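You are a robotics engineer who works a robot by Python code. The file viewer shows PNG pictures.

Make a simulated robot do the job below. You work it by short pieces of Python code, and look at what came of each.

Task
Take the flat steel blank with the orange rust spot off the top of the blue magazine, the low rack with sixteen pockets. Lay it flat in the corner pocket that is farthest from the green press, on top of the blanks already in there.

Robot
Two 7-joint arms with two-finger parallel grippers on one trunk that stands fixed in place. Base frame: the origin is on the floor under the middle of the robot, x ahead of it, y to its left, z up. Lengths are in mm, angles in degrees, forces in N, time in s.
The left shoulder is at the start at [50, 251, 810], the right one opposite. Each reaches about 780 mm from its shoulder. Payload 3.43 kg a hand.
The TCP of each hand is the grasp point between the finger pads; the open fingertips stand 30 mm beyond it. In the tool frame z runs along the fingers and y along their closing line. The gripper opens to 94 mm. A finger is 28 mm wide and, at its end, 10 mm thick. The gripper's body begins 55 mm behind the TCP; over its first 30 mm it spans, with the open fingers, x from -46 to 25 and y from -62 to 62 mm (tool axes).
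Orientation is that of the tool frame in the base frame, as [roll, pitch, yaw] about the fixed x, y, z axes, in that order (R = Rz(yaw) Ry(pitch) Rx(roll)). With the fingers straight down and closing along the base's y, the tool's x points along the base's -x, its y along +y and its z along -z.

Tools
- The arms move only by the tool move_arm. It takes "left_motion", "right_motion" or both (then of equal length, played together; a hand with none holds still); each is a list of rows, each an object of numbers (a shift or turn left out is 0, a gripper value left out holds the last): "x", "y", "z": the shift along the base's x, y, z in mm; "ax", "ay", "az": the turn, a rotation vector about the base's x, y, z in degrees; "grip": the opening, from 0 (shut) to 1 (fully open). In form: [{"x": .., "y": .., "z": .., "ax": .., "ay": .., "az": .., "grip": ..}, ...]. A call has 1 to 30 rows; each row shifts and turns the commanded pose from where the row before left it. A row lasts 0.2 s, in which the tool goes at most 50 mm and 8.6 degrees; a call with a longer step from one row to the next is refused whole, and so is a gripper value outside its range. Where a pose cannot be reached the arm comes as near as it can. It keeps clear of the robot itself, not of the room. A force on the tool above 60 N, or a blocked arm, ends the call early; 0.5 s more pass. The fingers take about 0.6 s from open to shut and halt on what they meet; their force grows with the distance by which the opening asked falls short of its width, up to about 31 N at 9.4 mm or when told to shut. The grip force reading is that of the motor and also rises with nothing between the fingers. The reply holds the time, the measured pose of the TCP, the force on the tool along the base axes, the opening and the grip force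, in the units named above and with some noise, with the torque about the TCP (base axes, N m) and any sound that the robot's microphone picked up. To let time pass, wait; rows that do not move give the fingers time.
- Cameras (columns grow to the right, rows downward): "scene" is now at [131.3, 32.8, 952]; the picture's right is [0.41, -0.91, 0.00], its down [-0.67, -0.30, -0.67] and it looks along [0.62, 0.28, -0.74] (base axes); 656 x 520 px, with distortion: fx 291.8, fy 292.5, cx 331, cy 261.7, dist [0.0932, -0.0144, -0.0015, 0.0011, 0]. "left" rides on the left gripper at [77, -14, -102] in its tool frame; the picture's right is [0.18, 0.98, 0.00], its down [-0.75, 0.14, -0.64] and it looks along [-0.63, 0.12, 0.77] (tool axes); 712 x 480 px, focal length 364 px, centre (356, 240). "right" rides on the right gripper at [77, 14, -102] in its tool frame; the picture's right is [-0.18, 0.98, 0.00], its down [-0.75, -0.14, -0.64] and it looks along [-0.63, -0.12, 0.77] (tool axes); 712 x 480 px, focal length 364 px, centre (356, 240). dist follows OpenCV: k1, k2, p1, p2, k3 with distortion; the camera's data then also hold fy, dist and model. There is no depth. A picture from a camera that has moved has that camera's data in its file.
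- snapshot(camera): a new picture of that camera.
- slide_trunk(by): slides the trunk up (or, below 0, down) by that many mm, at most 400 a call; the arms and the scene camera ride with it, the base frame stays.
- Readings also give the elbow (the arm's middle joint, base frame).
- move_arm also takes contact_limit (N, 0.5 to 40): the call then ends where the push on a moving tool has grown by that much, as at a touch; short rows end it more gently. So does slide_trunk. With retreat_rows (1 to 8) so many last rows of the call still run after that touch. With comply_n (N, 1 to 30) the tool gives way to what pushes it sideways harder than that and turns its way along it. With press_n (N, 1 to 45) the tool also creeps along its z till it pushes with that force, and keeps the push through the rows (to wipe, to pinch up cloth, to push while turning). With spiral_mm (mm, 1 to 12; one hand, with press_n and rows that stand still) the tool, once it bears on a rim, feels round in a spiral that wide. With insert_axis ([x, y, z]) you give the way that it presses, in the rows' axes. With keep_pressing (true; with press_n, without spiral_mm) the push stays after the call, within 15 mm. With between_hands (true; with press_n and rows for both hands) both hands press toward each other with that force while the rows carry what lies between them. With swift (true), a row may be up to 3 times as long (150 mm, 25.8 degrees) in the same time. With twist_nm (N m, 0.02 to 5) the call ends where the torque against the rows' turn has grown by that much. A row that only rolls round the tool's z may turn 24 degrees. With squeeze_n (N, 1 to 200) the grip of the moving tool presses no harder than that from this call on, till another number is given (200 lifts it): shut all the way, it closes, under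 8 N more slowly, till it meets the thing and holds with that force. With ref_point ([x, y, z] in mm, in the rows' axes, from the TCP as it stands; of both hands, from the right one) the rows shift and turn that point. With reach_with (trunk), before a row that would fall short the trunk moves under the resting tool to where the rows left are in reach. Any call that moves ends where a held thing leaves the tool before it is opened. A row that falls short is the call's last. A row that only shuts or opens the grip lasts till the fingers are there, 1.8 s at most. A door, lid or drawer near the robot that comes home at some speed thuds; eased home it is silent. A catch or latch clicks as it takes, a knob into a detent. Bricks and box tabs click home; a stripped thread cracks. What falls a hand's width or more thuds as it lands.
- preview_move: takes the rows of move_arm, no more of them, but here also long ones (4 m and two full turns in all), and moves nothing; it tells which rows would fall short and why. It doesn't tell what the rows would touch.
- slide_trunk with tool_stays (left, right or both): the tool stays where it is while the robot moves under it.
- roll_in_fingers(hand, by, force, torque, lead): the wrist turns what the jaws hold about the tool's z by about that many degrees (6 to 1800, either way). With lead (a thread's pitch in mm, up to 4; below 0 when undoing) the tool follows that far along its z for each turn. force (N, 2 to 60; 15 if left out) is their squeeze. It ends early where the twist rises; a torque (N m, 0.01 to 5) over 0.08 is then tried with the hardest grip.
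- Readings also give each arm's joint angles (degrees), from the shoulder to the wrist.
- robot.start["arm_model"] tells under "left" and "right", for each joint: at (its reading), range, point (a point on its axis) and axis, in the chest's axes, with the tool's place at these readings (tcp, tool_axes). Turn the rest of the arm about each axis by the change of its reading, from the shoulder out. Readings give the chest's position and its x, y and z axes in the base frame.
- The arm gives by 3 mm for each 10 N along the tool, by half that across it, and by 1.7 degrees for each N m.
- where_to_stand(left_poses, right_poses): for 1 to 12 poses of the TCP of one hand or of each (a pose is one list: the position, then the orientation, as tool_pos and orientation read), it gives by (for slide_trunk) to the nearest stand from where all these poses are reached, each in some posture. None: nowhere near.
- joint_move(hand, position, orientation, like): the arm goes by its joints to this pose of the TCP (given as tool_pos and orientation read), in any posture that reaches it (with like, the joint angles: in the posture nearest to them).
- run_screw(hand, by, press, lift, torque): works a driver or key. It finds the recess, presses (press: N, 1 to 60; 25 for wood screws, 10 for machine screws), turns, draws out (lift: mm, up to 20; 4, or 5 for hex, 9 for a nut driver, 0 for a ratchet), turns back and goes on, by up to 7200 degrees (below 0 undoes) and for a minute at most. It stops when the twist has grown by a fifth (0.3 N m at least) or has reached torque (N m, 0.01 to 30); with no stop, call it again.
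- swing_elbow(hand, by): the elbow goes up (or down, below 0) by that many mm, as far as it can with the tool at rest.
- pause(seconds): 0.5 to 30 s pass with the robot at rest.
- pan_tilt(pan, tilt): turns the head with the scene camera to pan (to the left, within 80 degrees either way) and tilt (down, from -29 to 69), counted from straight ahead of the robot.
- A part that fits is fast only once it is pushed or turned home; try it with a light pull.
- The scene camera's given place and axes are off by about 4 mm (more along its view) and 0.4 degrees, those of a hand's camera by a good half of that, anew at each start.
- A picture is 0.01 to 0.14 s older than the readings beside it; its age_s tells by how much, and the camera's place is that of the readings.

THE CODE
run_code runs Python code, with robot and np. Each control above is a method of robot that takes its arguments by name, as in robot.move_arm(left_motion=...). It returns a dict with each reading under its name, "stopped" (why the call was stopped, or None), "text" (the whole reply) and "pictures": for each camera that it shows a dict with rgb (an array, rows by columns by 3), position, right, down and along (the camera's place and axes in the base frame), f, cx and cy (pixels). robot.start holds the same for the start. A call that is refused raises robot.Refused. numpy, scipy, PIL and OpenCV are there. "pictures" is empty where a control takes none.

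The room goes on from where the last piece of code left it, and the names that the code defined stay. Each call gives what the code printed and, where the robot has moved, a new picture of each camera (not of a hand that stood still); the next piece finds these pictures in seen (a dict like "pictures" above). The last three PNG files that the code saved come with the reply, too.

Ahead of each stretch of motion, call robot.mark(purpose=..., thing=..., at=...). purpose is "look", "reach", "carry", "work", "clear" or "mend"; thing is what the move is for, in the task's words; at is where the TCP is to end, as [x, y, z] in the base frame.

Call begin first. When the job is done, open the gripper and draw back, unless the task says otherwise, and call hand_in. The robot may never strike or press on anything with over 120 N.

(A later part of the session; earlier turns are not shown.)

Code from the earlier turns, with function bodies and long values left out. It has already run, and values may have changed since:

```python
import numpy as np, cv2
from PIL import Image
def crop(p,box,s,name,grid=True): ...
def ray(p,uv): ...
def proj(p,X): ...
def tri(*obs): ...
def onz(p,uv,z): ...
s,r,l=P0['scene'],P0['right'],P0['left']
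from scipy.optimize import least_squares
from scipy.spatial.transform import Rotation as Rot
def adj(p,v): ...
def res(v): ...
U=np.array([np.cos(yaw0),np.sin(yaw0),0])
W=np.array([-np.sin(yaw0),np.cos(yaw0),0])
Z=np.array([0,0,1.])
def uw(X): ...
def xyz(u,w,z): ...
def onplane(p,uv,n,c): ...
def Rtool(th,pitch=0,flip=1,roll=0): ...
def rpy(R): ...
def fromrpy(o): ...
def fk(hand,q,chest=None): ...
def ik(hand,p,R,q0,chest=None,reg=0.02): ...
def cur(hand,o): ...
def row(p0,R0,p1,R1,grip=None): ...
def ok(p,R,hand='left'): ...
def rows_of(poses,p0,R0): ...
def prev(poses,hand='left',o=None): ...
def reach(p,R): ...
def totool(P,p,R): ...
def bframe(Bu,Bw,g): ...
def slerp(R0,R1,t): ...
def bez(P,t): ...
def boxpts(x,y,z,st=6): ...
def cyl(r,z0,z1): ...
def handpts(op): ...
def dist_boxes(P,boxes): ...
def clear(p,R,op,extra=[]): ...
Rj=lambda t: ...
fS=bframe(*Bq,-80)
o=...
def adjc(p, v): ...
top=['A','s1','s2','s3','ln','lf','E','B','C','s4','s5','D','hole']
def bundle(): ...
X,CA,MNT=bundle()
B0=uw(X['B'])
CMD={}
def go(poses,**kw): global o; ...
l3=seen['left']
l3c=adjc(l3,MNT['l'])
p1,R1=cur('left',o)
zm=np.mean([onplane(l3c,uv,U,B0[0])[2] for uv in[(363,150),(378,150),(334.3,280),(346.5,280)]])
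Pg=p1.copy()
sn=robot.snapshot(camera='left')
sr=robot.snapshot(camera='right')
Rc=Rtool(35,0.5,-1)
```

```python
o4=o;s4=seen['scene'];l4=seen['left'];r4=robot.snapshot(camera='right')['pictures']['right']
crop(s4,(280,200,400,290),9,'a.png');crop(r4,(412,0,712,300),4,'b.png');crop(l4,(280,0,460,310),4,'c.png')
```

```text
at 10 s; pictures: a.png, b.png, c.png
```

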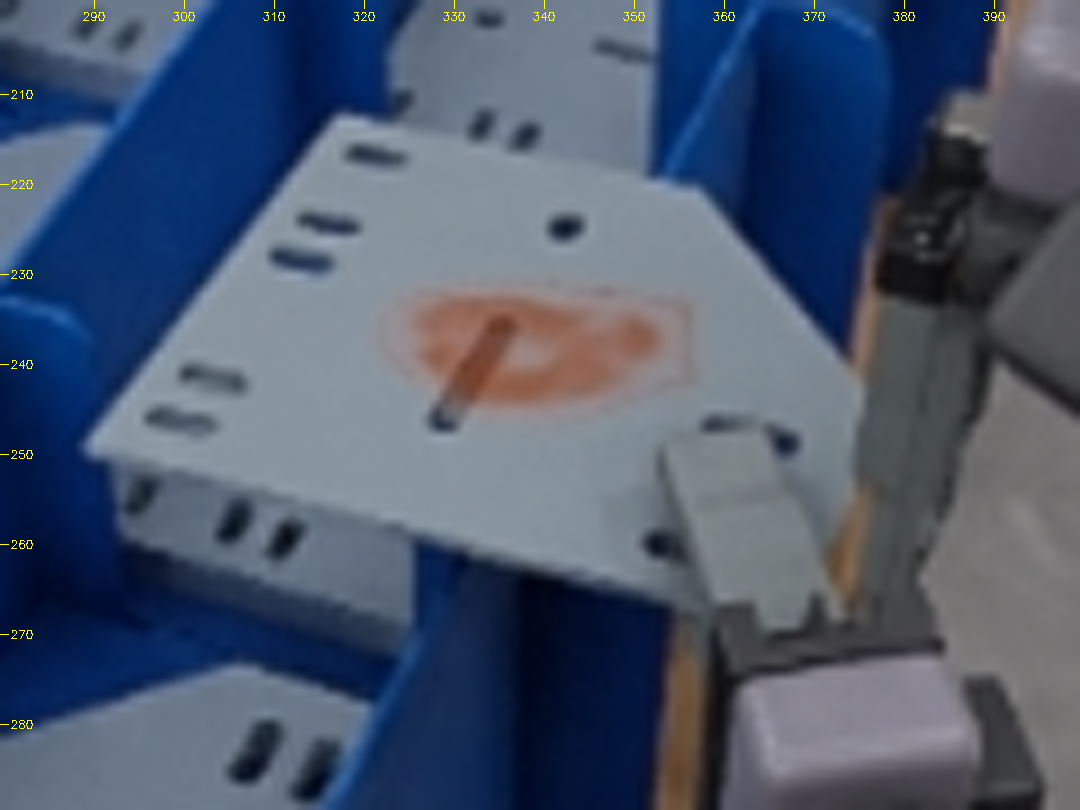

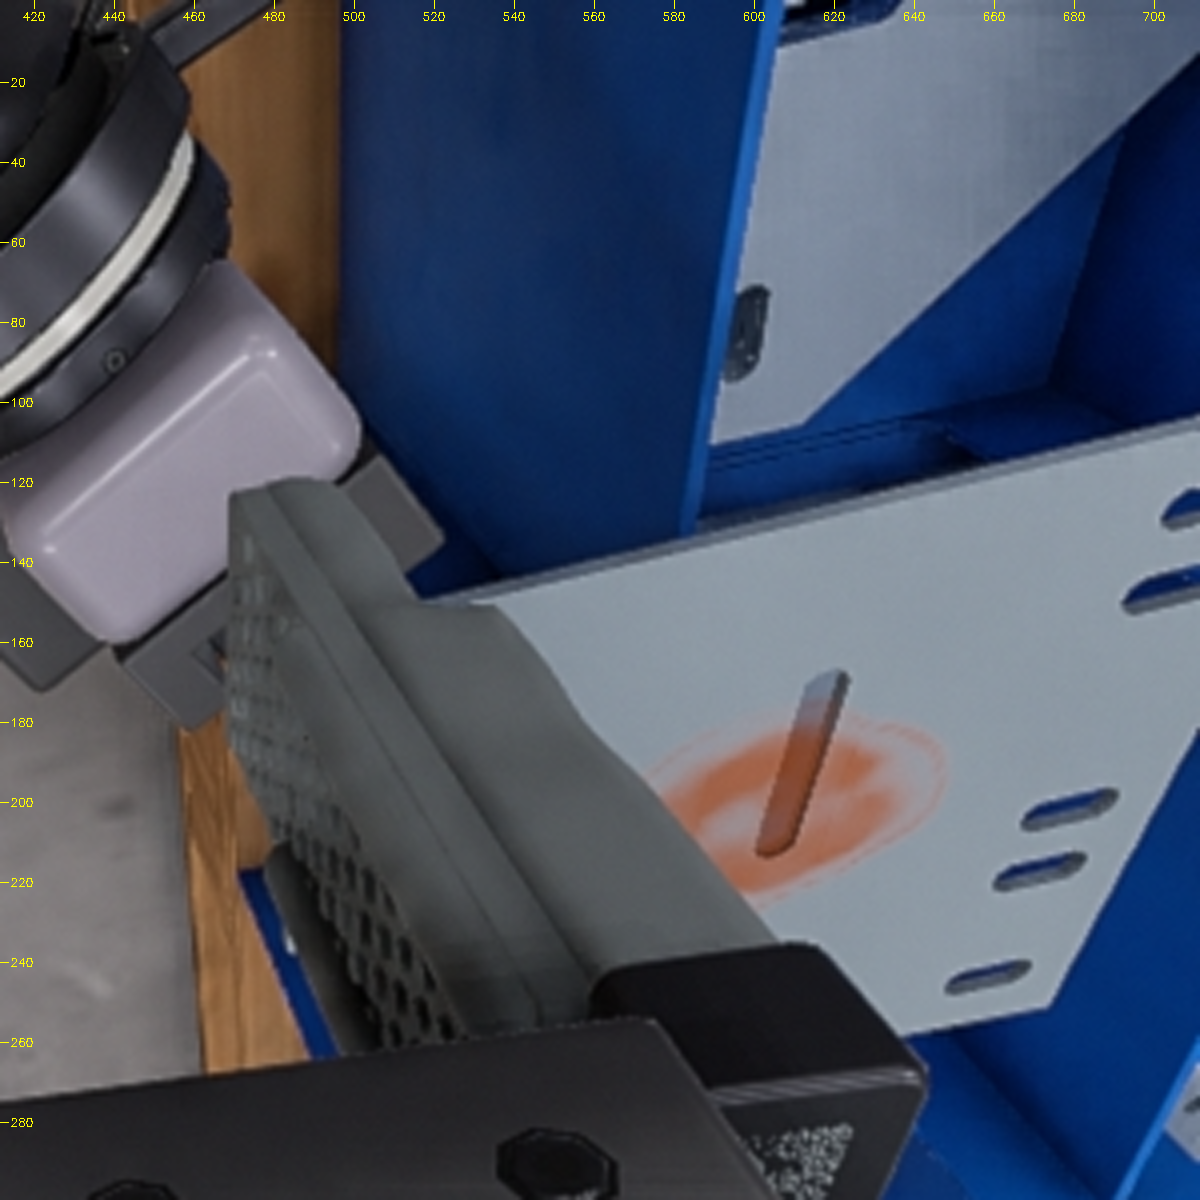

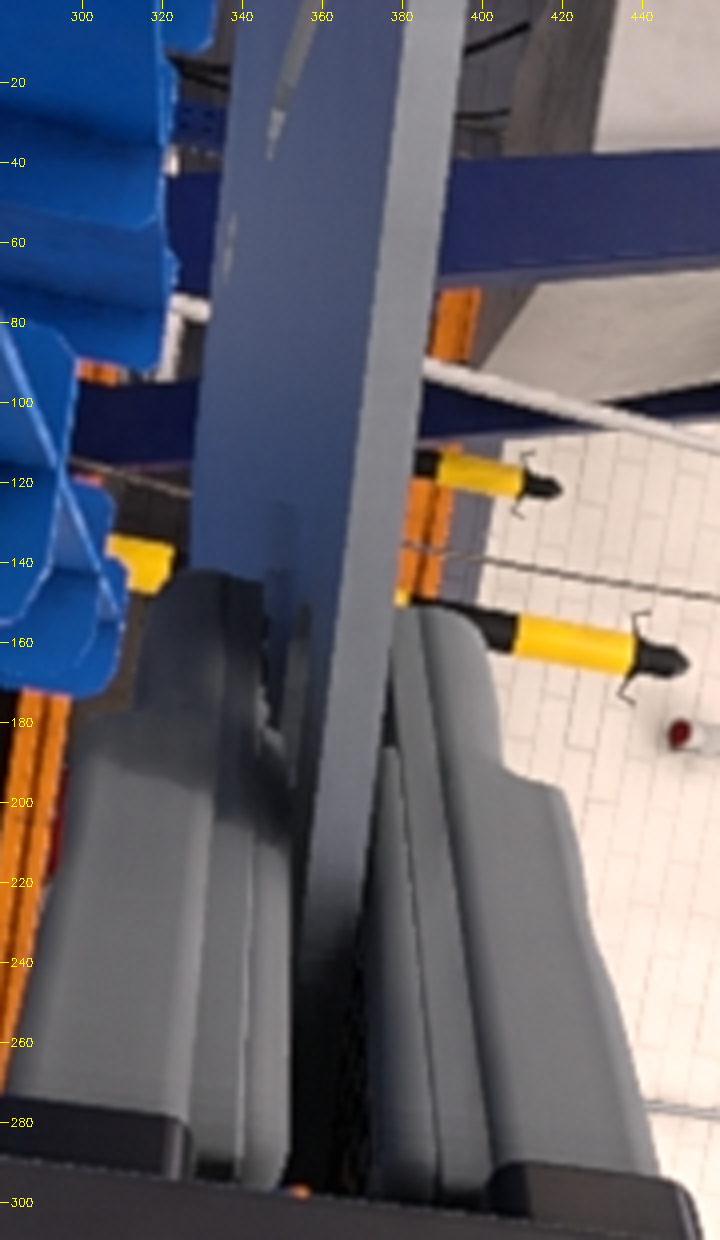

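```python
# blank model in its own frame (a along BC, b along BA, origin B on the top face)
aa=X['C']-X['B']+X['E']-X['A'];aa[2]=0;aa/=np.linalg.norm(aa);bb=np.cross(Z,aa)
Rb0=np.stack([aa,bb,Z],1);MB={n:np.r_[((X[n]-X['B'])@Rb0)[:2],0] for n in top}
print(np.degrees(np.arctan2(aa[1],aa[0])),{n:MB[n][:2].round(1).tolist() for n in MB})
def fitblank(obs,p_init,R_init,extra=None):
    def res(v):
        R=Rot.from_rotvec(np.radians(v[3:])).as_matrix()@R_init;p=p_init+v[:3];out=[]
        for cam,D in obs:
            for n,uv in D.items(): out+=list((proj(cam,p+R@MB[n])[0]-uv)/0.5)
        if extra: out+=list(extra(p,R))
        return np.array(out)
    so=least_squares(res,np.zeros(6));v=so.x
    print('rms px',0.5*np.sqrt(np.mean(so.fun**2)),'sd',np.sqrt(np.diag(np.linalg.inv(so.jac.T@so.jac))))
    return p_init+v[:3],Rot.from_rotvec(np.radians(v[3:])).as_matrix()@R_init
def lineres(cam,Pa,Pb,uvs):
    a,b=proj(cam,[Pa,Pb]);n=np.array([-(b-a)[1],(b-a)[0]]);n/=np.linalg.norm(n)
    return [(np.array(uv)-a)@n for uv in uvs]
s4c,r4c,l4c=adjc(s4,MNT['s']),adjc(r4,MNT['r']),adjc(l4,MNT['l'])
obs=[(s4c,dict(A=(288.6,249.2),E=(317.2,212),D=(357,220.4),hole=(342.3,224.7),s1=(299.6,246.3),s2=(303.2,241.6),s3=(313,228.4),s4=(316,224.3),s5=(321.3,216.7),ln=(328.2,247.5),lf=(335.8,234.5))),
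(r4c,dict(E=(674.3,251),s3=(679,201.7),s4=(671.3,217),s5=(658.5,243.6),ln=(620,167),lf=(603.5,213.7)))]
dn=np.array([0,0,-4.])
ex=lambda p,R:np.array(lineres(l4c,p,p+R@MB['A'],[(395.6,10),(378.8,140)])+lineres(l4c,p+R@dn,p+R@(MB['A']+dn),[(379.8,10),(365.3,140)])+lineres(l4c,p+R@(MB['D']+dn),p+R@(MB['E']+dn),[(338.3,10),(333.5,60)]))/1.5
pb,Rb=fitblank(obs,X['B']+55*Z,Rb0,ex)
pt,Rt=cur('left',o4)
print('normal',Rb[:,2],'tilt',np.degrees(np.arccos(Rb[2,2])),{n:uw(pb+Rb@MB[n]).round(1).tolist() for n in'ABCDE'})
GR=(Rt.T@(pb-pt),Rt.T@Rb)   # blank pose in tool frame
print('TCP in blank',Rb.T@(pt-pb),'normal in tool',GR[1][:,2])
m=np.array(o4['left_moment']);rc=np.array([m[1],-m[0],0])/9.1*1000;print('COM in blank',Rb.T@(pt+rc-pb))
```

```text
3.7421547596946243 {'A': [3.3, 194.2], 's1': [20.0, 174.1], 's2': [38.9, 174.4], 's3': [97.4, 174.1], 'ln': [39.9, 109.1], 'lf': [91.3, 109.0], 'E': [171.1, 194.1], 'B': [0.0, 0.0], 'C': [87.2, 0.1], 's4': [117.1, 174.0], 's5': [153.3, 173.9], 'D': [173.3, 77.4], 'hole': [139.2, 108.4]}
rms px 0.39881036097055783 sd [0.58 0.42 0.41 0.3  0.24 0.15]
normal [0.08 0.05 1.  ] tilt 5.623374962350327 {'A': [545.1, 294.0, 457.7], 'B': [542.8, 100.0, 466.9], 'C': [629.7, 100.2, 459.3], 'D': [715.0, 177.5, 448.3], 'E': [712.3, 294.1, 443.2]}
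TCP in blank [23.08 21.53  0.61] normal in tool [-0.01  1.    0.08]
COM in blank [ 78.31 102.72   9.16]
at 10 s; pictures: none, as the robot has not moved
```

```python
def Rz(d): return Rot.from_euler('z',d,degrees=True).as_matrix()
def tool_for_blank(pbw,Rbw,G):
    Rt=Rbw@G[1].T;return pbw-Rt@G[0],Rt
COM3=np.array([77.5,103.5,0]);PSI=80
Rset=Rz(3.3-PSI);pset=xyz(436,379.5,410.5)-Rset@COM3
Pset,Rts=tool_for_blank(pset,Rset,GR);print(uw(Pset),Rts[:,2],'B',uw(pset))
# commanded pose = wanted measured pose minus the sag seen under load
pc,Rcmd=CMD['pose'];sagp=pt-pc;sagR=Rt.T@Rcmd;print(sagp)
Pend=Pset+14*Z+np.array([0,0,2.1]);Rend=Rts@sagR
ease=lambda t:t*t*(3-2*t)
ctrl=[pc,xyz(545,170,515),xyz(380,340,520),xyz(*uw(Pset)[:2]+[0,-10],480),Pend]
N=17;ts=np.linspace(0,1,N+1)[1:];ts=0.5*ts+0.5*ease(ts)
car=[(bez(ctrl,t),slerp(Rcmd,Rend,t)) for t in ts]
blankpts=np.array([np.r_[(MB[a]*(1-t)+MB[b]*t)[:2],-4] for a,b in('AB','BC','CD','DE','EA') for t in np.linspace(0,1,20)])
for p,R in car:
    bp=uw(p+(GR[0]+blankpts@GR[1].T)@(R@sagR.T).T)
    print(uw(p).round(0),clear(p,R,10),'blank low',bp[:,2].min().round(0))
rw=rows_of(car,pc,Rcmd);print(max(np.linalg.norm([a['x'],a['y'],a['z']]) for a in rw),max(np.linalg.norm([a['ax'],a['ay'],a['az']]) for a in rw))
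P2=pset+Rset@np.array([63,27,-2]);R2=Rtool(3.3-PSI+90-12,0,-1)
print(clear(Pset,Rts,24),clear(P2,R2,24))
print(prev(car+[(Pset,Rts),(P2,R2),(P2+25*Z,R2),(xyz(445,312,430),Rtool(-9,0,-1)),(xyz(437,312,312),Rtool(-9,7,-1)),(xyz(365,322,300),Rtool(-15,8,-1))],o=o))
```

```text
[345.82 418.86 411.11] [ 0.7  -0.71  0.08] B [320.61 437.85 410.5 ]
[-1.4   2.6  -2.12]
[563. 127. 473.] {'fing': 65, 'body': 70, 'wrist': 75, 'cam': 34} blank low 448.0
[555. 139. 480.] {'fing': 69, 'body': 51, 'wrist': 62, 'cam': 40} blank low 456.0
[543. 155. 487.] {'fing': 66, 'body': 28, 'wrist': 49, 'cam': 47} blank low 464.0
[527. 177. 494.] {'fing': 65, 'body': 23, 'wrist': 41, 'cam': 52} blank low 471.0
[507. 202. 499.] {'fing': 65, 'body': 28, 'wrist': 44, 'cam': 57} blank low 477.0
[483. 231. 502.] {'fing': 69, 'body': 31, 'wrist': 54, 'cam': 67} blank low 482.0
[458. 261. 503.] {'fing': 69, 'body': 32, 'wrist': 72, 'cam': 67} blank low 484.0
[434. 291. 501.] {'fing': 77, 'body': 40, 'wrist': 93, 'cam': 73} blank low 484.0
[411. 320. 497.] {'fing': 68, 'body': 44, 'wrist': 103, 'cam': 80} blank low 482.0
[391. 345. 491.] {'fing': 62, 'body': 55, 'wrist': 114, 'cam': 90} blank low 477.0
[375. 367. 483.] {'fing': 56, 'body': 63, 'wrist': 122, 'cam': 83} blank low 471.0
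[363. 385. 474.] {'fing': 52, 'body': 73, 'wrist': 130, 'cam': 74} blank low 463.0
[355. 398. 463.] {'fing': 45, 'body': 82, 'wrist': 122, 'cam': 67} blank low 454.0
[350. 407. 453.] {'fing': 37, 'body': 89, 'wrist': 114, 'cam': 60} blank low 445.0
[347. 414. 443.] {'fing': 31, 'body': 87, 'wrist': 107, 'cam': 53} blank low 437.0
[346. 417. 434.] {'fing': 27, 'body': 82, 'wrist': 101, 'cam': 46} blank low 429.0
[346. 419. 427.] {'fing': 25, 'body': 79, 'wrist': 95, 'cam': 40} blank low 423.0
39.031534043052694 5.903793547238008
{'fing': 23, 'body': 79, 'wrist': 95, 'cam': 40} {'fing': 11, 'body': 98, 'wrist': 153, 'cam': 134}
every row is in reach
at 10 s; pictures: scene
```

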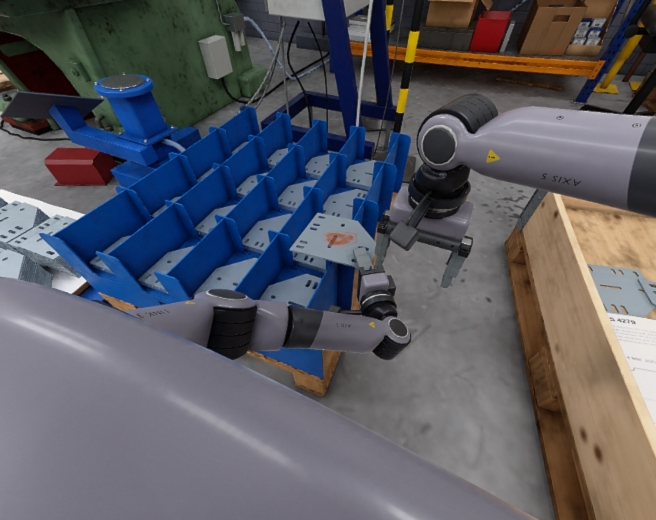

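```python
robot.mark(purpose='carry',thing='flat steel blank with the orange rust spot',at=[float(a) for a in Pset])
go(car);
s5=seen['scene'] if False else o['pictures'].get('scene')
print(o['pictures'].keys())
```

```text
stopped None t 13.7 uw [345.2  422.63 426.6 ] err [-0.84  3.73 -0.61] [ 1.82  1.03 -0.  ]
{'left_contact_force': [0.7, -0.5, -9.1], 'left_moment': [0.3, 0.84, 0.0], 'left_opening': 10.0, 'left_grip_force': 30.6, 'left_joint angles': [35.1, 65.6, -116.4, 59.4, -125.0, -90.4, 104.2], 'chest position': [0.2, 0.2, 810.5]}
["left joints allow a turn about the tool's z of: [280.0, -70.0]"]
dict_keys([])
at 14 s; pictures: scene, left
```

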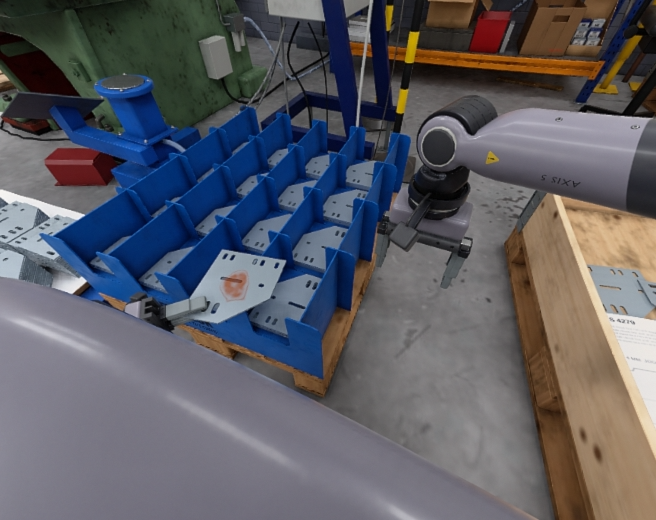

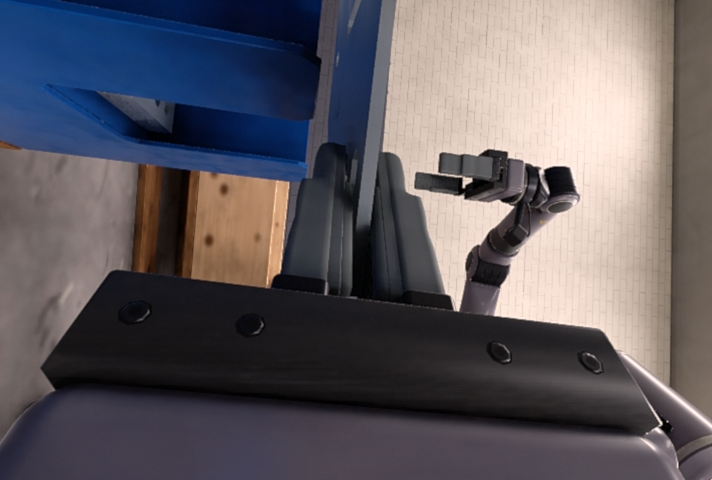

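```python
o5=o;s5=seen['scene'];l5=seen['left'];s5c=adjc(s5,MNT['s'])
pt,Rt=cur('left',o);pb=pt+Rt@GR[0];Rb=Rt@GR[1]
print('normal',Rb[:,2],{n:uw(pb+Rb@MB[n]).round(1).tolist() for n in'ABCDE'},'COM',uw(pb+Rb@COM3))
def overlay(cam,box,sc,name,polys=(),pts=()):
    x0,y0,x1,y1=box
    c=cv2.resize(np.ascontiguousarray(cam['rgb'][y0:y1,x0:x1]),None,fx=sc,fy=sc,interpolation=cv2.INTER_CUBIC)
    f=lambda P:((proj(cam,P)-[x0,y0]+0.5)*sc-0.5)
    for P,col in polys:
        P=np.array(P);Q=np.vstack([np.linspace(a,b,12) for a,b in zip(P[:-1],P[1:])])
        cv2.polylines(c,[(f(Q)*16).round().astype(np.int32)],False,col,1,cv2.LINE_AA,4)
    for P,col in pts: cv2.circle(c,tuple(int(a) for a in f(P)[0].round()),3,col,-1)
    Image.fromarray(c).save(name)
def outline(pb,Rb,dz=0): return [pb+Rb@(MB[n]+[0,0,dz]) for n in'ABCDEA']
walls=[([xyz(406,w,405.5),xyz(634,w,405.5)],(255,255,0)) for w in(205,379.3)]+[([xyz(406,a,405.5),xyz(406,b,405.5)],(255,255,0)) for a,b in((163,240),(346,412))]
overlay(s5c,(160,220,340,350),6,'a.png',[(outline(pb,Rb),(255,0,0))]+walls,[(pb+Rb@COM3-20*Z,(0,255,0))]+[(pb+Rb@MB[n],(255,0,0)) for n in MB])
```

```text
normal [ 0.01 -0.03  1.  ] {'A': [511.9, 471.9, 426.4], 'B': [320.0, 441.7, 426.7], 'C': [335.1, 355.8, 424.1], 'D': [426.1, 284.4, 421.4], 'E': [540.7, 306.6, 421.3]} COM [435.32 383.2  424.26]
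at 14 s; pictures: a.png
```

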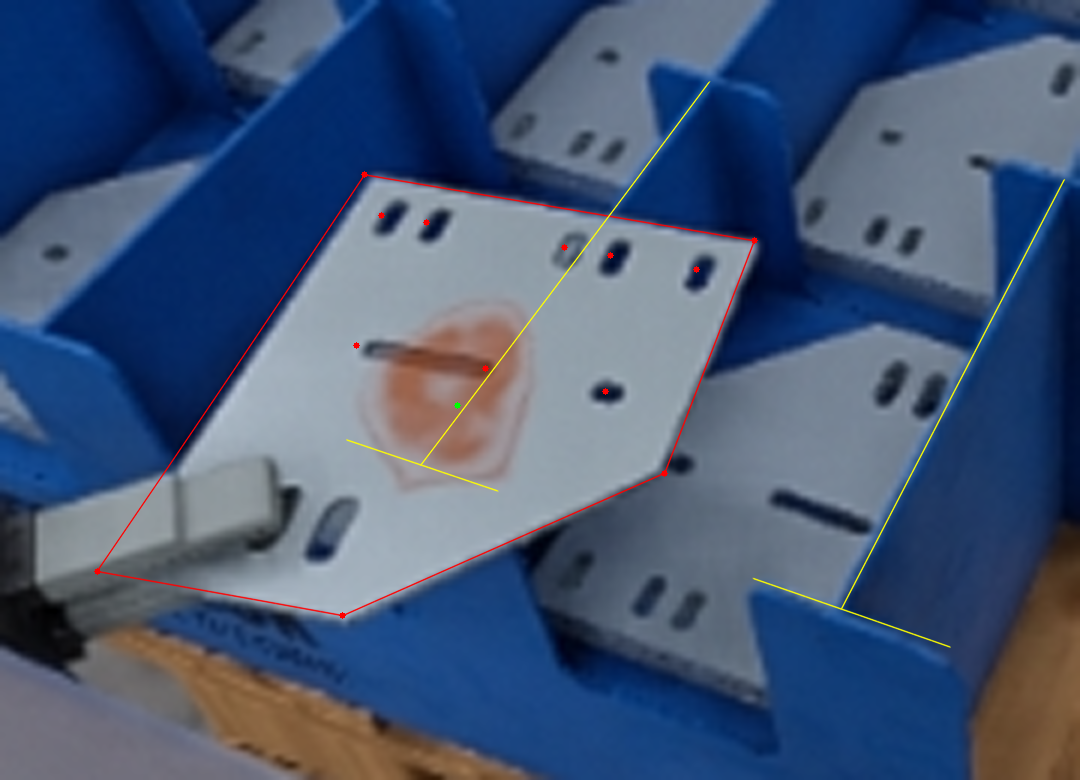

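```python
nrm=Rb[:,2];rv=np.cross(nrm,Z);dR=Rot.from_rotvec(rv).as_matrix()
pc,Rcmd=CMD['pose'];Rn=dR@Rcmd
sh=-2.5*W
seq=[(pc+sh*k+dz*Z,slerp(Rcmd,Rn,k)) for k,dz in((0.5,-5),(1,-10),(1,-14),(1,-17),(1,-19),(1,-21),(1,-23))]
go(seq,contact_limit=4);
```

```text
stopped stopped in row 5 (left hand): the force on the tool changed by as much as was asked; the commanded pose now lies on the row's line, as far along as the tool got t 15.3 uw [343.86 420.3  410.8 ] err [-2.18  3.83  6.59] [ 0.02  0.15 -0.18]
{'left_contact_force': [-0.2, -0.9, -5.8], 'left_moment': [0.3, 0.72, -0.01], 'left_opening': 9.4, 'left_grip_force': 30.8, 'left_joint angles': [30.6, 59.2, -115.1, 50.2, -121.8, -96.4, 107.1], 'chest position': [0.1, 0.1, 810.4]}
["left joints allow a turn about the tool's z of: [280.0, -60.0]", "stopped in row 5 (left hand): the force on the tool changed by as much as was asked; the commanded pose now lies on the row's line, as far along as the tool got"]
at 15 s; pictures: scene, left
```

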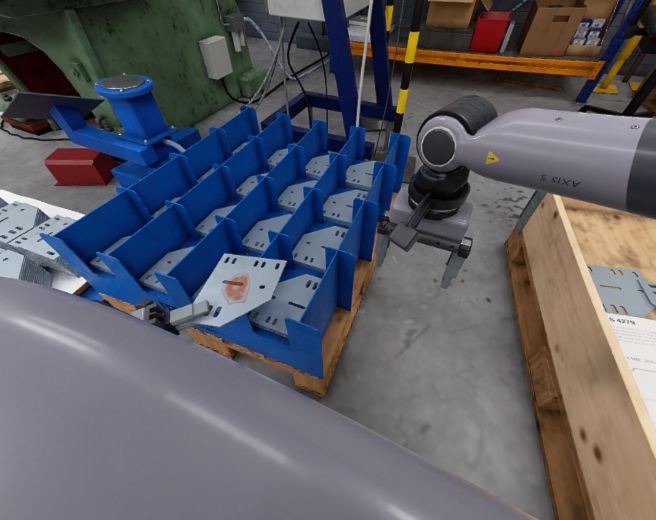

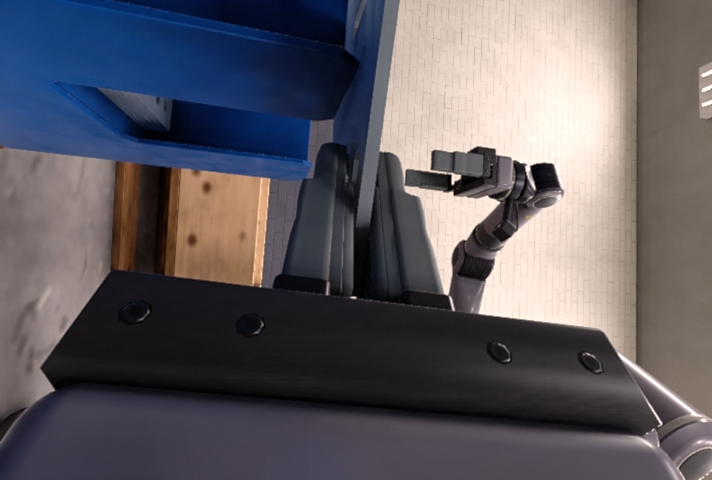

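```python
o6=o;l6=seen['left'];s6=seen['scene'];l6c=adjc(l6,MNT['l']);s6c=adjc(s6,MNT['s'])
pt,Rt=cur('left',o);print(Rt.round(3),o['left_orientation'],uw(l6c['position']))
pb=pt+Rt@GR[0];Rb=Rt@GR[1];print('normal by old grip',Rb[:,2])
crop(l6,(270,0,430,200),6,'a.png');crop(s6,(160,230,320,345),7,'b.png')
```

```text
[[ 0.71 -0.06  0.7 ]
 [ 0.7   0.1  -0.71]
 [-0.02  0.99  0.11]] [83.5, 1.3, 44.6] [333.35 542.71 383.82]
normal by old grip [-0.02  0.03  1.  ]
at 15 s; pictures: a.png, b.png
```

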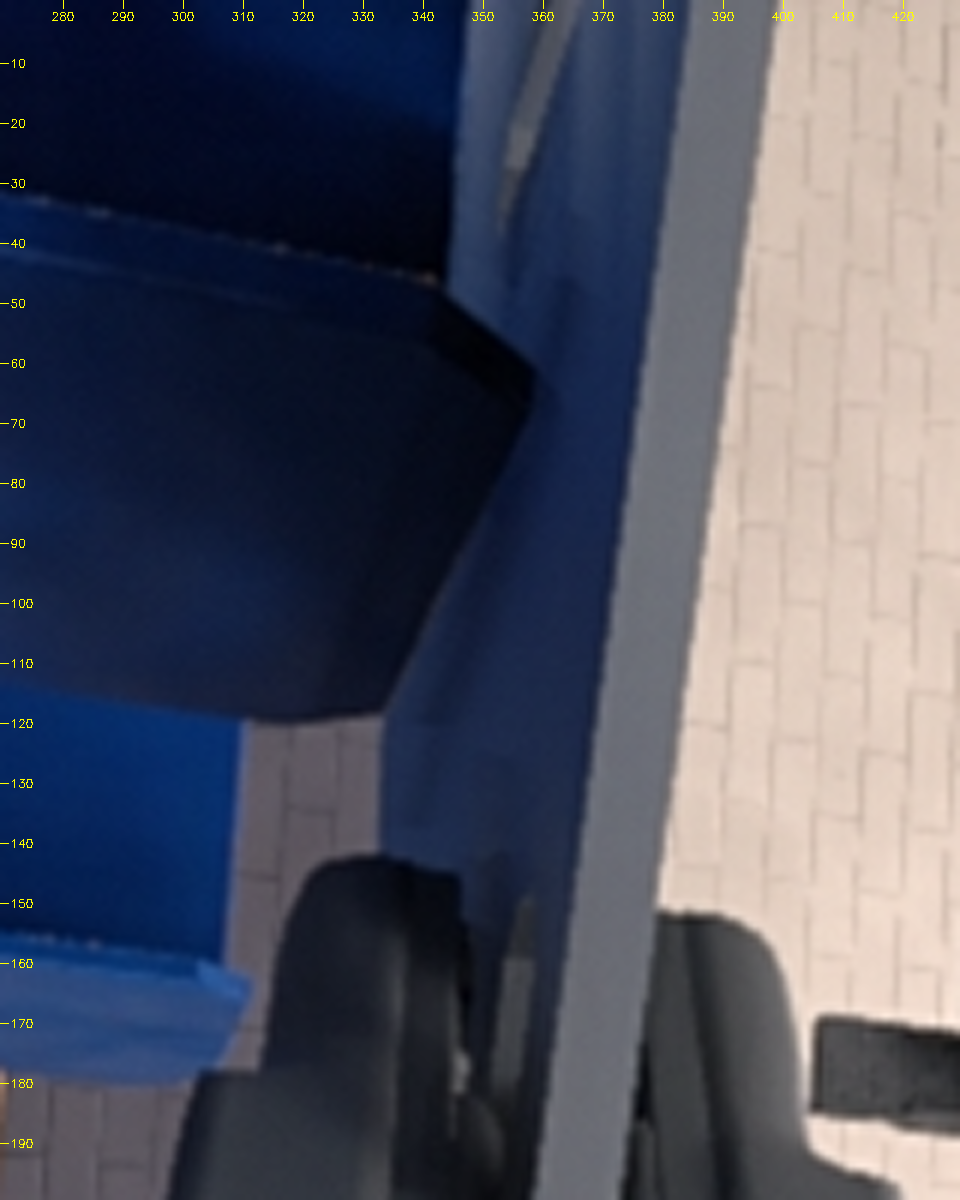

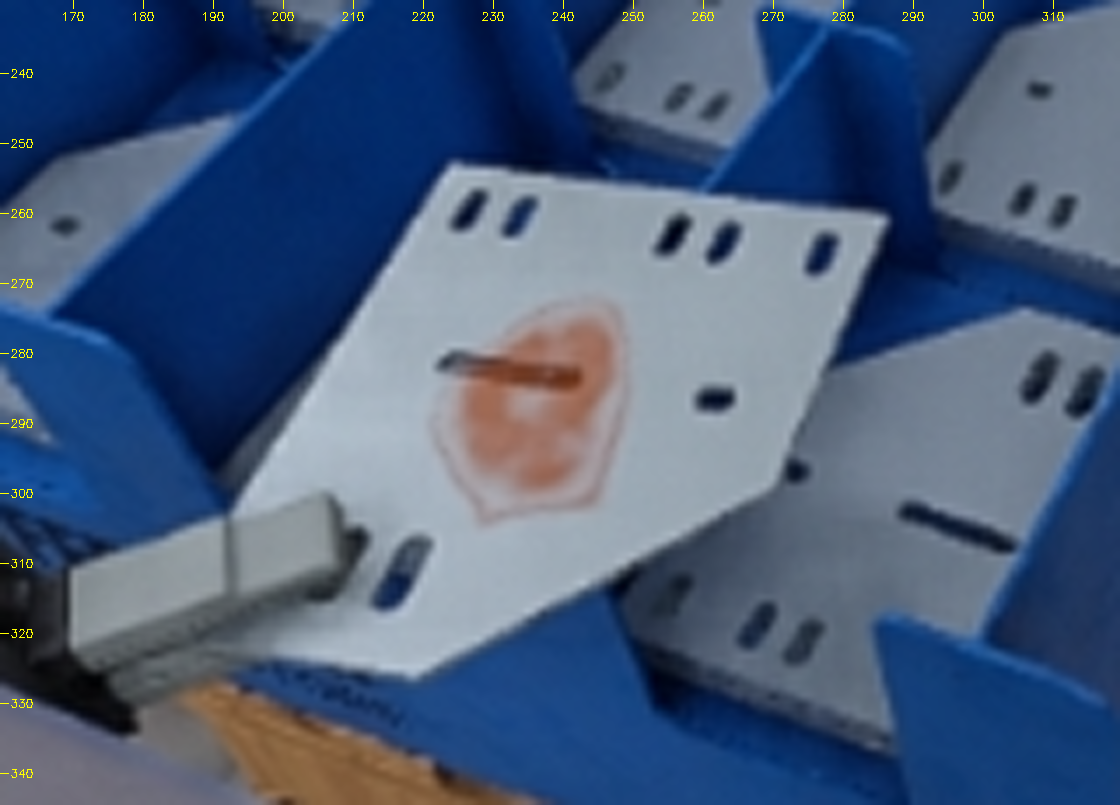

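```python
for uv in[(358.5,66),(334,118),(315,120),(340,55),(311,165),(306,177)]:
    print(uv,uw(onplane(l6c,uv,U,404.7)))
# better blank model: the stack's top blank seen from above at the start
print({n:uw(X[n]).round(1).tolist() for n in X if n.startswith('p_')})
obs=[(s6c,dict(A=(223.8,252.6),E=(286.6,260.2),D=(270.3,298.7),C=(218.7,326),hole=(261.6,286.5),s1=(226.6,259.5),s2=(233.8,260.5),s3=(255.8,263),s4=(262.9,264.2),s5=(277,265.7),ln=(222.2,281),lf=(242.7,283.2)))]
def ex(p,R):
    return np.r_[np.array(lineres(l6c,p,p+R@MB['A'],[(398.2,10),(380.6,140)])+lineres(l6c,p+R@dn,p+R@(MB['A']+dn),[(383,10),(366.5,140)])+lineres(l6c,p+R@(MB['D']+dn),p+R@(MB['E']+dn),[(346.8,10),(344.3,45)])+lineres(l6c,p+R@(MB['D']+dn),p+R@(MB['C']+dn),[(333.3,130)]))/1.0]
pb6,Rb6=fitblank(obs,pb,Rb,ex)
print('normal',Rb6[:,2],{n:uw(pb6+Rb6@MB[n]).round(1).tolist() for n in'ABCDE'},'COM',uw(pb6+Rb6@COM3),'TCP in blank',Rb6.T@(pt-pb6))
```

```text
(358.5, 66) [404.7  405.23 409.91]
(334, 118) [404.7  345.03 410.01]
(315, 120) [404.7  337.18 400.38]
(340, 55) [404.7  410.53 401.64]
(311, 165) [404.7  221.49 409.48]
(306, 177) [404.7  162.44 410.09]
{'p_hole': [504.9, 343.8, 292.0], 'p_s4': [439.6, 322.4, 292.0], 'p_s3': [439.5, 303.6, 292.0], 'p_t3': [581.6, 272.8, 292.0], 'p_C': [614.1, 293.7, 292.0], 'p_D': [534.8, 375.0, 292.0], 'p_lend': [504.6, 297.5, 292.0]}
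rms px 0.338984594118989 sd [0.52 0.84 0.37 0.2  0.27 0.26]
normal [-0.03  0.07  1.  ] {'A': [512.3, 466.0, 412.9], 'B': [320.0, 439.1, 409.5], 'C': [333.5, 353.2, 415.6], 'D': [423.1, 280.4, 422.9], 'E': [538.1, 300.6, 424.6]} COM [434.13 378.83 416.6 ] TCP in blank [22.32 20.69 -0.59]
at 15 s; pictures: none, as the robot has not moved
```

```python
th_now=np.degrees(np.arctan2(Rt[1,2],Rt[0,2]));Rl=Rtool(th_now,0,-1)
Pl=pt.copy();Pl[2]=412.3
CMD['pose']=None
seq=[(pt+(Pl-pt)*k,slerp(Rt,Rl,k)) for k in(0.25,0.55,0.85,1)]+[(Pl,Rl,0.25),(Pl,Rl),(Pl,Rl)]
go(seq);
```

```text
stopped None t 16.9 uw [343.33 419.63 414.  ] err [-0.5 -0.7  1.7] [ 0.07 -0.07  0.05]
{'left_contact_force': [-0.1, 0.0, 0.4], 'left_moment': [-0.01, 0.01, 0.0], 'left_opening': 23.9, 'left_grip_force': 0.2, 'left_joint angles': [34.9, 65.1, -116.8, 59.3, -125.3, -87.5, 104.0], 'chest position': [-0.1, -0.1, 810.5]}
["left joints allow a turn about the tool's z of: [280.0, -70.0]"]
at 17 s; pictures: scene, left
```

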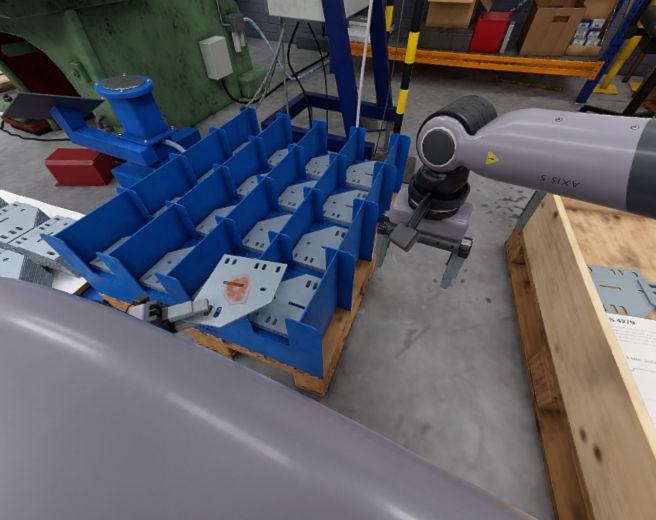

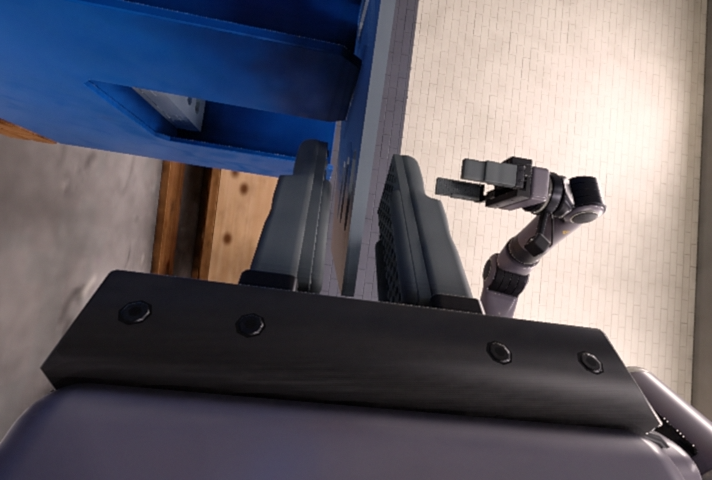

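```python
from scipy.ndimage import map_coordinates, gaussian_filter1d
def avgsnap(cam,n=6):
    ps=[robot.snapshot(camera=cam)['pictures'][cam] for i in range(n)]
    q=dict(ps[0]);q['rgbf']=np.mean([p['rgb'].astype(float) for p in ps],0);q['rgb']=q['rgbf'].round().astype(np.uint8)
    for k in('position','right','down','along'):q[k]=np.mean([p[k] for p in ps],0)
    return adjc(q,MNT[cam[0]])
o7=o;s7=avgsnap('scene');l7=avgsnap('left',3)
def edgepts(cam,Pa,Pb,t0=0.1,t1=0.9,n=20,wd=4,ch=(1,0,0),sign=0,ridge=False):
    img=cam.get('rgbf',cam['rgb'].astype(float))@np.array(ch,float);out=[]
    for t in np.linspace(t0,t1,n):
        a,b=proj(cam,[Pa+(Pb-Pa)*t,Pa+(Pb-Pa)*(t+0.01)]);d=(b-a)/np.linalg.norm(b-a);nn=np.array([-d[1],d[0]])
        ss=np.arange(-wd,wd+.01,0.1)
        pr=np.mean([map_coordinates(img,((a+k*d)[None]+ss[:,None]*nn).T[::-1],order=3) for k in(-1,0,1)],0)
        g=gaussian_filter1d(pr,3) if ridge else gaussian_filter1d(pr,4,order=1)
        g=g if ridge else (np.abs(g) if sign==0 else g*sign)
        out.append(a+ss[np.argmax(g)]*nn)
    return np.array(out)
Rb=Rz(np.degrees(np.arctan2(Rb6[1,0],Rb6[0,0])));pb=pb6.copy();pb[2]=414
ztop=414
E={}
for e,(t0,t1) in dict(BA=(0.4,0.93),AE=(0.07,0.93),ED=(0.07,0.6),DC=(0.45,0.9),CB=(0.08,0.4)).items():
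    uv=edgepts(s7,pb+Rb@MB[e[0]],pb+Rb@MB[e[1]],t0,t1,wd=5)
    P=np.array([uw(onz(s7,a,ztop)) for a in uv])[:,:2];c=P.mean(0);dv=np.linalg.svd(P-c)[2];E[e]=(c,dv[0])
    print(e,c,np.degrees(np.arctan2(dv[0][1],dv[0][0]))%180,np.std((P-c)@dv[1]))
def isect(a,b):
    t=np.linalg.solve(np.c_[E[a][1],-E[b][1]],E[b][0]-E[a][0]);return E[a][0]+t[0]*E[a][1]
Q=dict(A=isect('BA','AE'),E=isect('AE','ED'),D=isect('ED','DC'),C=isect('DC','CB'),B=isect('CB','BA'));print(Q)
print('AE',np.linalg.norm(Q['A']-Q['E']),'BA',np.linalg.norm(Q['A']-Q['B']),'BC',np.linalg.norm(Q['C']-Q['B']),'ED',np.linalg.norm(Q['E']-Q['D']))
for nm,cam in(('start',adjc(s,MNT['s'])),('now',s7)):
  for w,(u0,u1) in((553,(430,620)),(379,(430,620) if nm=='start' else (560,625)),(379,(650,840)),(205,(425,525) if nm=='start' else (425,620)),(205,(725,845))):
    uv=edgepts(cam,xyz(u0,w,408),xyz(u1,w,408),0,1,wd=3,ch=(0,1,0),ridge=True)
    P=np.array([uw(onz(cam,a,410)) for a in uv]);k=np.polyfit(P[:,0]-520,P[:,1],1);print(nm,w,u0,u1,k[1].round(2),np.degrees(k[0]).round(2),np.std(P[:,1]-np.polyval(k,P[:,0]-520)).round(2))
crop(s7,(170,220,350,345),6,'a.png');crop(l7,(290,0,450,310),4,'b.png')
```

```text
BA [447.35 454.61] 8.47928348367779 0.2583811935114074
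AE [523.14 381.95] 98.93490969190164 0.691283208684506
ED [499.75 294.03] 7.997667284802162 0.30921106798410924
DC [361.75 328.01] 142.47304615133436 0.19685138734048188
CB [328.25 372.55] 99.71249569848943 0.21046631383994868
{'A': array([510.25, 463.99]), 'E': array([536.16, 299.15]), 'D': array([420.49, 282.9 ]), 'C': array([331.95, 350.9 ]), 'B': array([317.51, 435.26])}
AE 166.8647503715474 BA 194.86133030810512 BC 85.58352322754114 ED 116.80910695971858
start 553 430 620 551.48 3.28 5.7
start 379 430 620 381.35 -0.76 3.56
start 379 650 840 378.57 0.39 4.04
start 205 425 525 205.88 -1.69 2.05
start 205 725 845 225.97 -4.59 5.58
now 553 430 620 555.08 -0.59 3.8
now 379 560 625 393.03 -9.39 3.54
now 379 650 840 378.56 0.45 4.03
now 205 425 620 206.02 -1.54 2.75
now 205 725 845 226.24 -4.64 5.6
at 17 s; pictures: a.png, b.png
```

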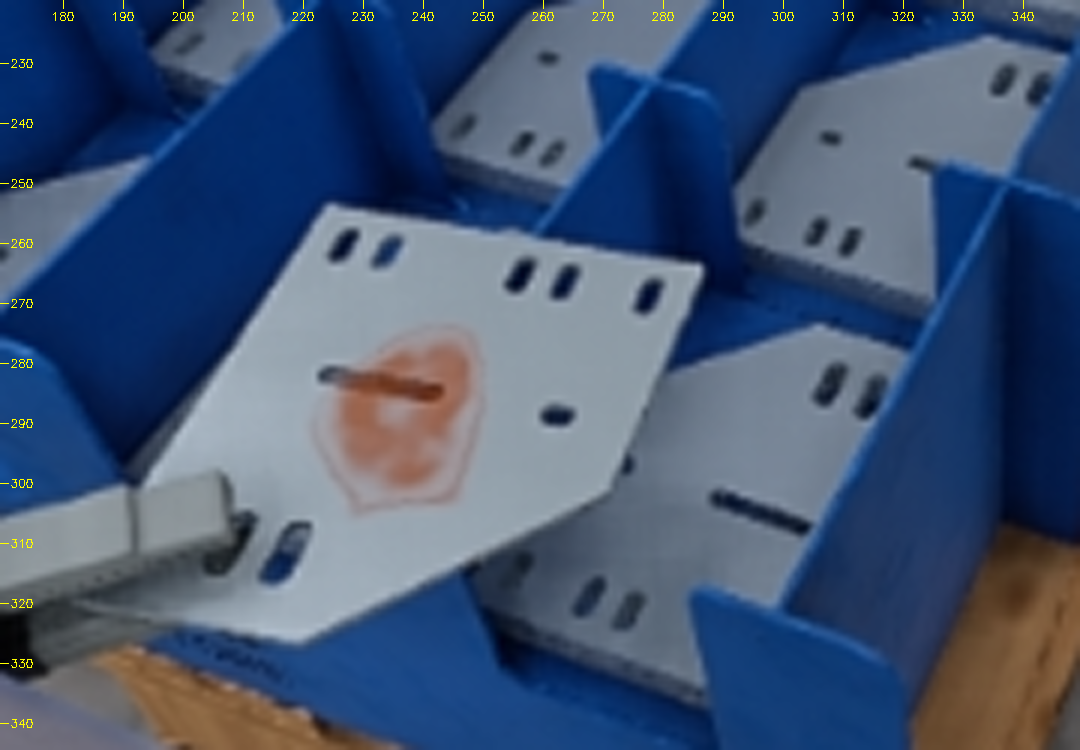

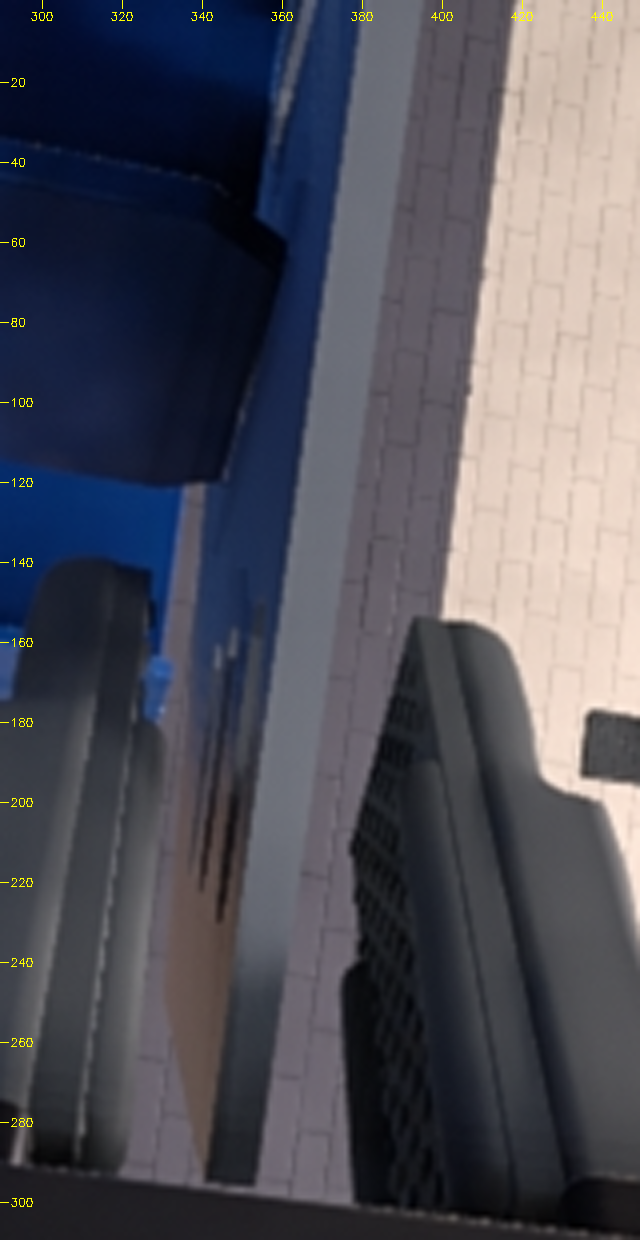

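```python
gb=np.radians(8.4);bv=np.cos(gb)*U+np.sin(gb)*W;av=np.cross(bv,Z)
Bw=xyz(317.3,435.4,0)
for uv in[(393.5,10),(378.5,10),(376.5,140),(362,140),(356,270),(343.7,270)]:
    print(uv,uw(onplane(l7,uv,av,av@Bw)))
print('C underside',uw(onplane(l7,(330.3,243),bv,bv@Bw)),'tab',uw(onplane(l7,(360.5,63),U,404.7)),uw(onplane(l7,(345,119),U,404.7)))
pt,Rt=cur('left',o)
REL=-7;A2,B2=67,27
P2=Bw+A2*av+B2*bv+412.5*Z;th2=3.3+8.4+REL;R2=Rtool(th2,0,-1)
print(uw(P2),clear(P2,R2,24))
thp=3.3+REL
for nm,P,R in(('over',xyz(447,307.5,425),Rtool(thp,0,-1)),('mid',xyz(444,307.5,360),Rtool(thp,4,-1)),('down',xyz(437,307.5,314),Rtool(thp,7,-1))):print(nm,clear(P,R,9))
base=[(P2,R2),(P2+70*Z,R2),(xyz(447,307.5,480),Rtool(thp,0,-1)),(xyz(447,307.5,420),Rtool(thp,0,-1)),(xyz(437,307.5,314),Rtool(thp,7,-1))]
for th in(thp,-8,-12,-16):
    print(th,prev(base+[(xyz(380,307.5,303),Rtool(th,7,-1)),(xyz(362,312,303),Rtool(th-2,7,-1))],o=o))
```

```text
(393.5, 10) [400.57 447.7  413.4 ]
(378.5, 10) [399.75 447.58 409.32]
(376.5, 140) [365.89 442.58 414.28]
(362, 140) [365.21 442.47 410.18]
(356, 270) [328.29 437.02 414.2 ]
(343.7, 270) [327.82 436.95 410.59]
C underside [338.06 294.82 412.41] tab [404.7  409.13 408.83] [404.7  348.67 408.44]
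[353.8  373.06 412.5 ] {'fing': 15, 'body': 103, 'wrist': 158, 'cam': 140}
over {'fing': 18, 'body': 6, 'wrist': 59, 'cam': 31}
mid {'fing': 19, 'body': 6, 'wrist': 61, 'cam': 34}
down {'fing': 0, 'body': 8, 'wrist': 66, 'cam': 40}
-3.7 every row is in reach
-8 every row is in reach
-12 every row is in reach
-16 every row is in reach
at 17 s; pictures: scene
```

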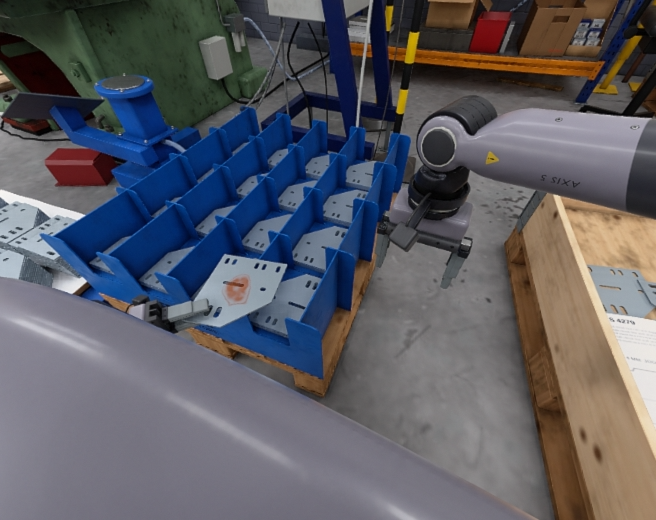

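```python
P2[2]=412.4
robot.mark(purpose='reach',thing='short edge of the flat steel blank with the orange rust spot',at=[float(a) for a in P2])
CMD['pose']=None
ts=np.linspace(0,1,10)[1:];ts=0.6*ts+0.4*ease(ts)
seq=[(pt+(P2-pt)*t,slerp(Rt,R2,t),0.3) for t in ts]
print([min(clear(p,R,28).values()) for p,R,g in seq])
go(seq);
```

```text
[25, 23, 21, 19, 17, 16, 16, 16, 15]
stopped None t 19.2 uw [353.3  372.08 412.3 ] err [-0.44 -1.01 -0.1 ] [0.08 0.21 0.  ]
{'left_contact_force': [-0.6, 0.6, 0.3], 'left_moment': [-0.02, 0.01, -0.03], 'left_opening': 28.2, 'left_grip_force': 0.0, 'left_joint angles': [22.0, 62.9, -101.6, 94.3, -75.4, -85.1, 58.4], 'chest position': [-0.1, -0.1, 810.5]}
["left joints allow a turn about the tool's z of: [230.0, -110.0]"]
at 19 s; pictures: scene, left
```

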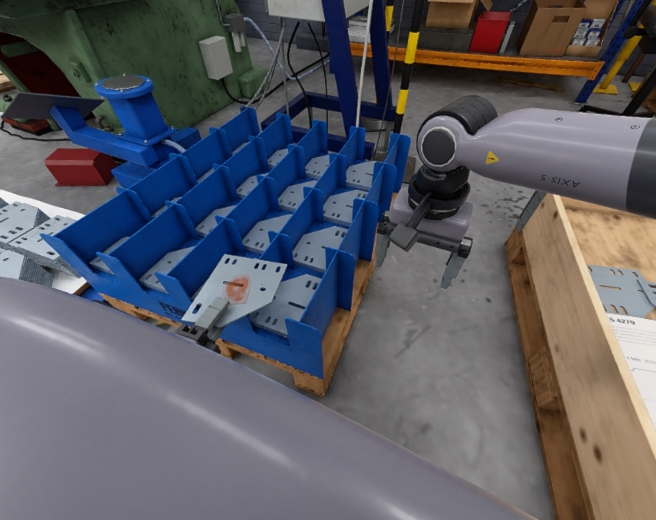

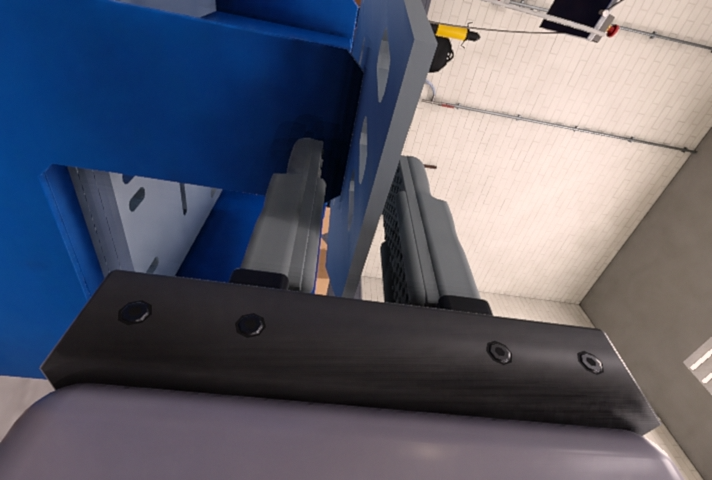

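```python
o8=o;l8=avgsnap('left',3);s8=avgsnap('scene',4)
crop(l8,(20,140,260,300),5,'a.png');crop(l8,(290,0,470,310),4,'b.png');crop(s8,(170,220,350,360),6,'c.png')
```

```text
at 19 s; pictures: a.png, b.png, c.png
```

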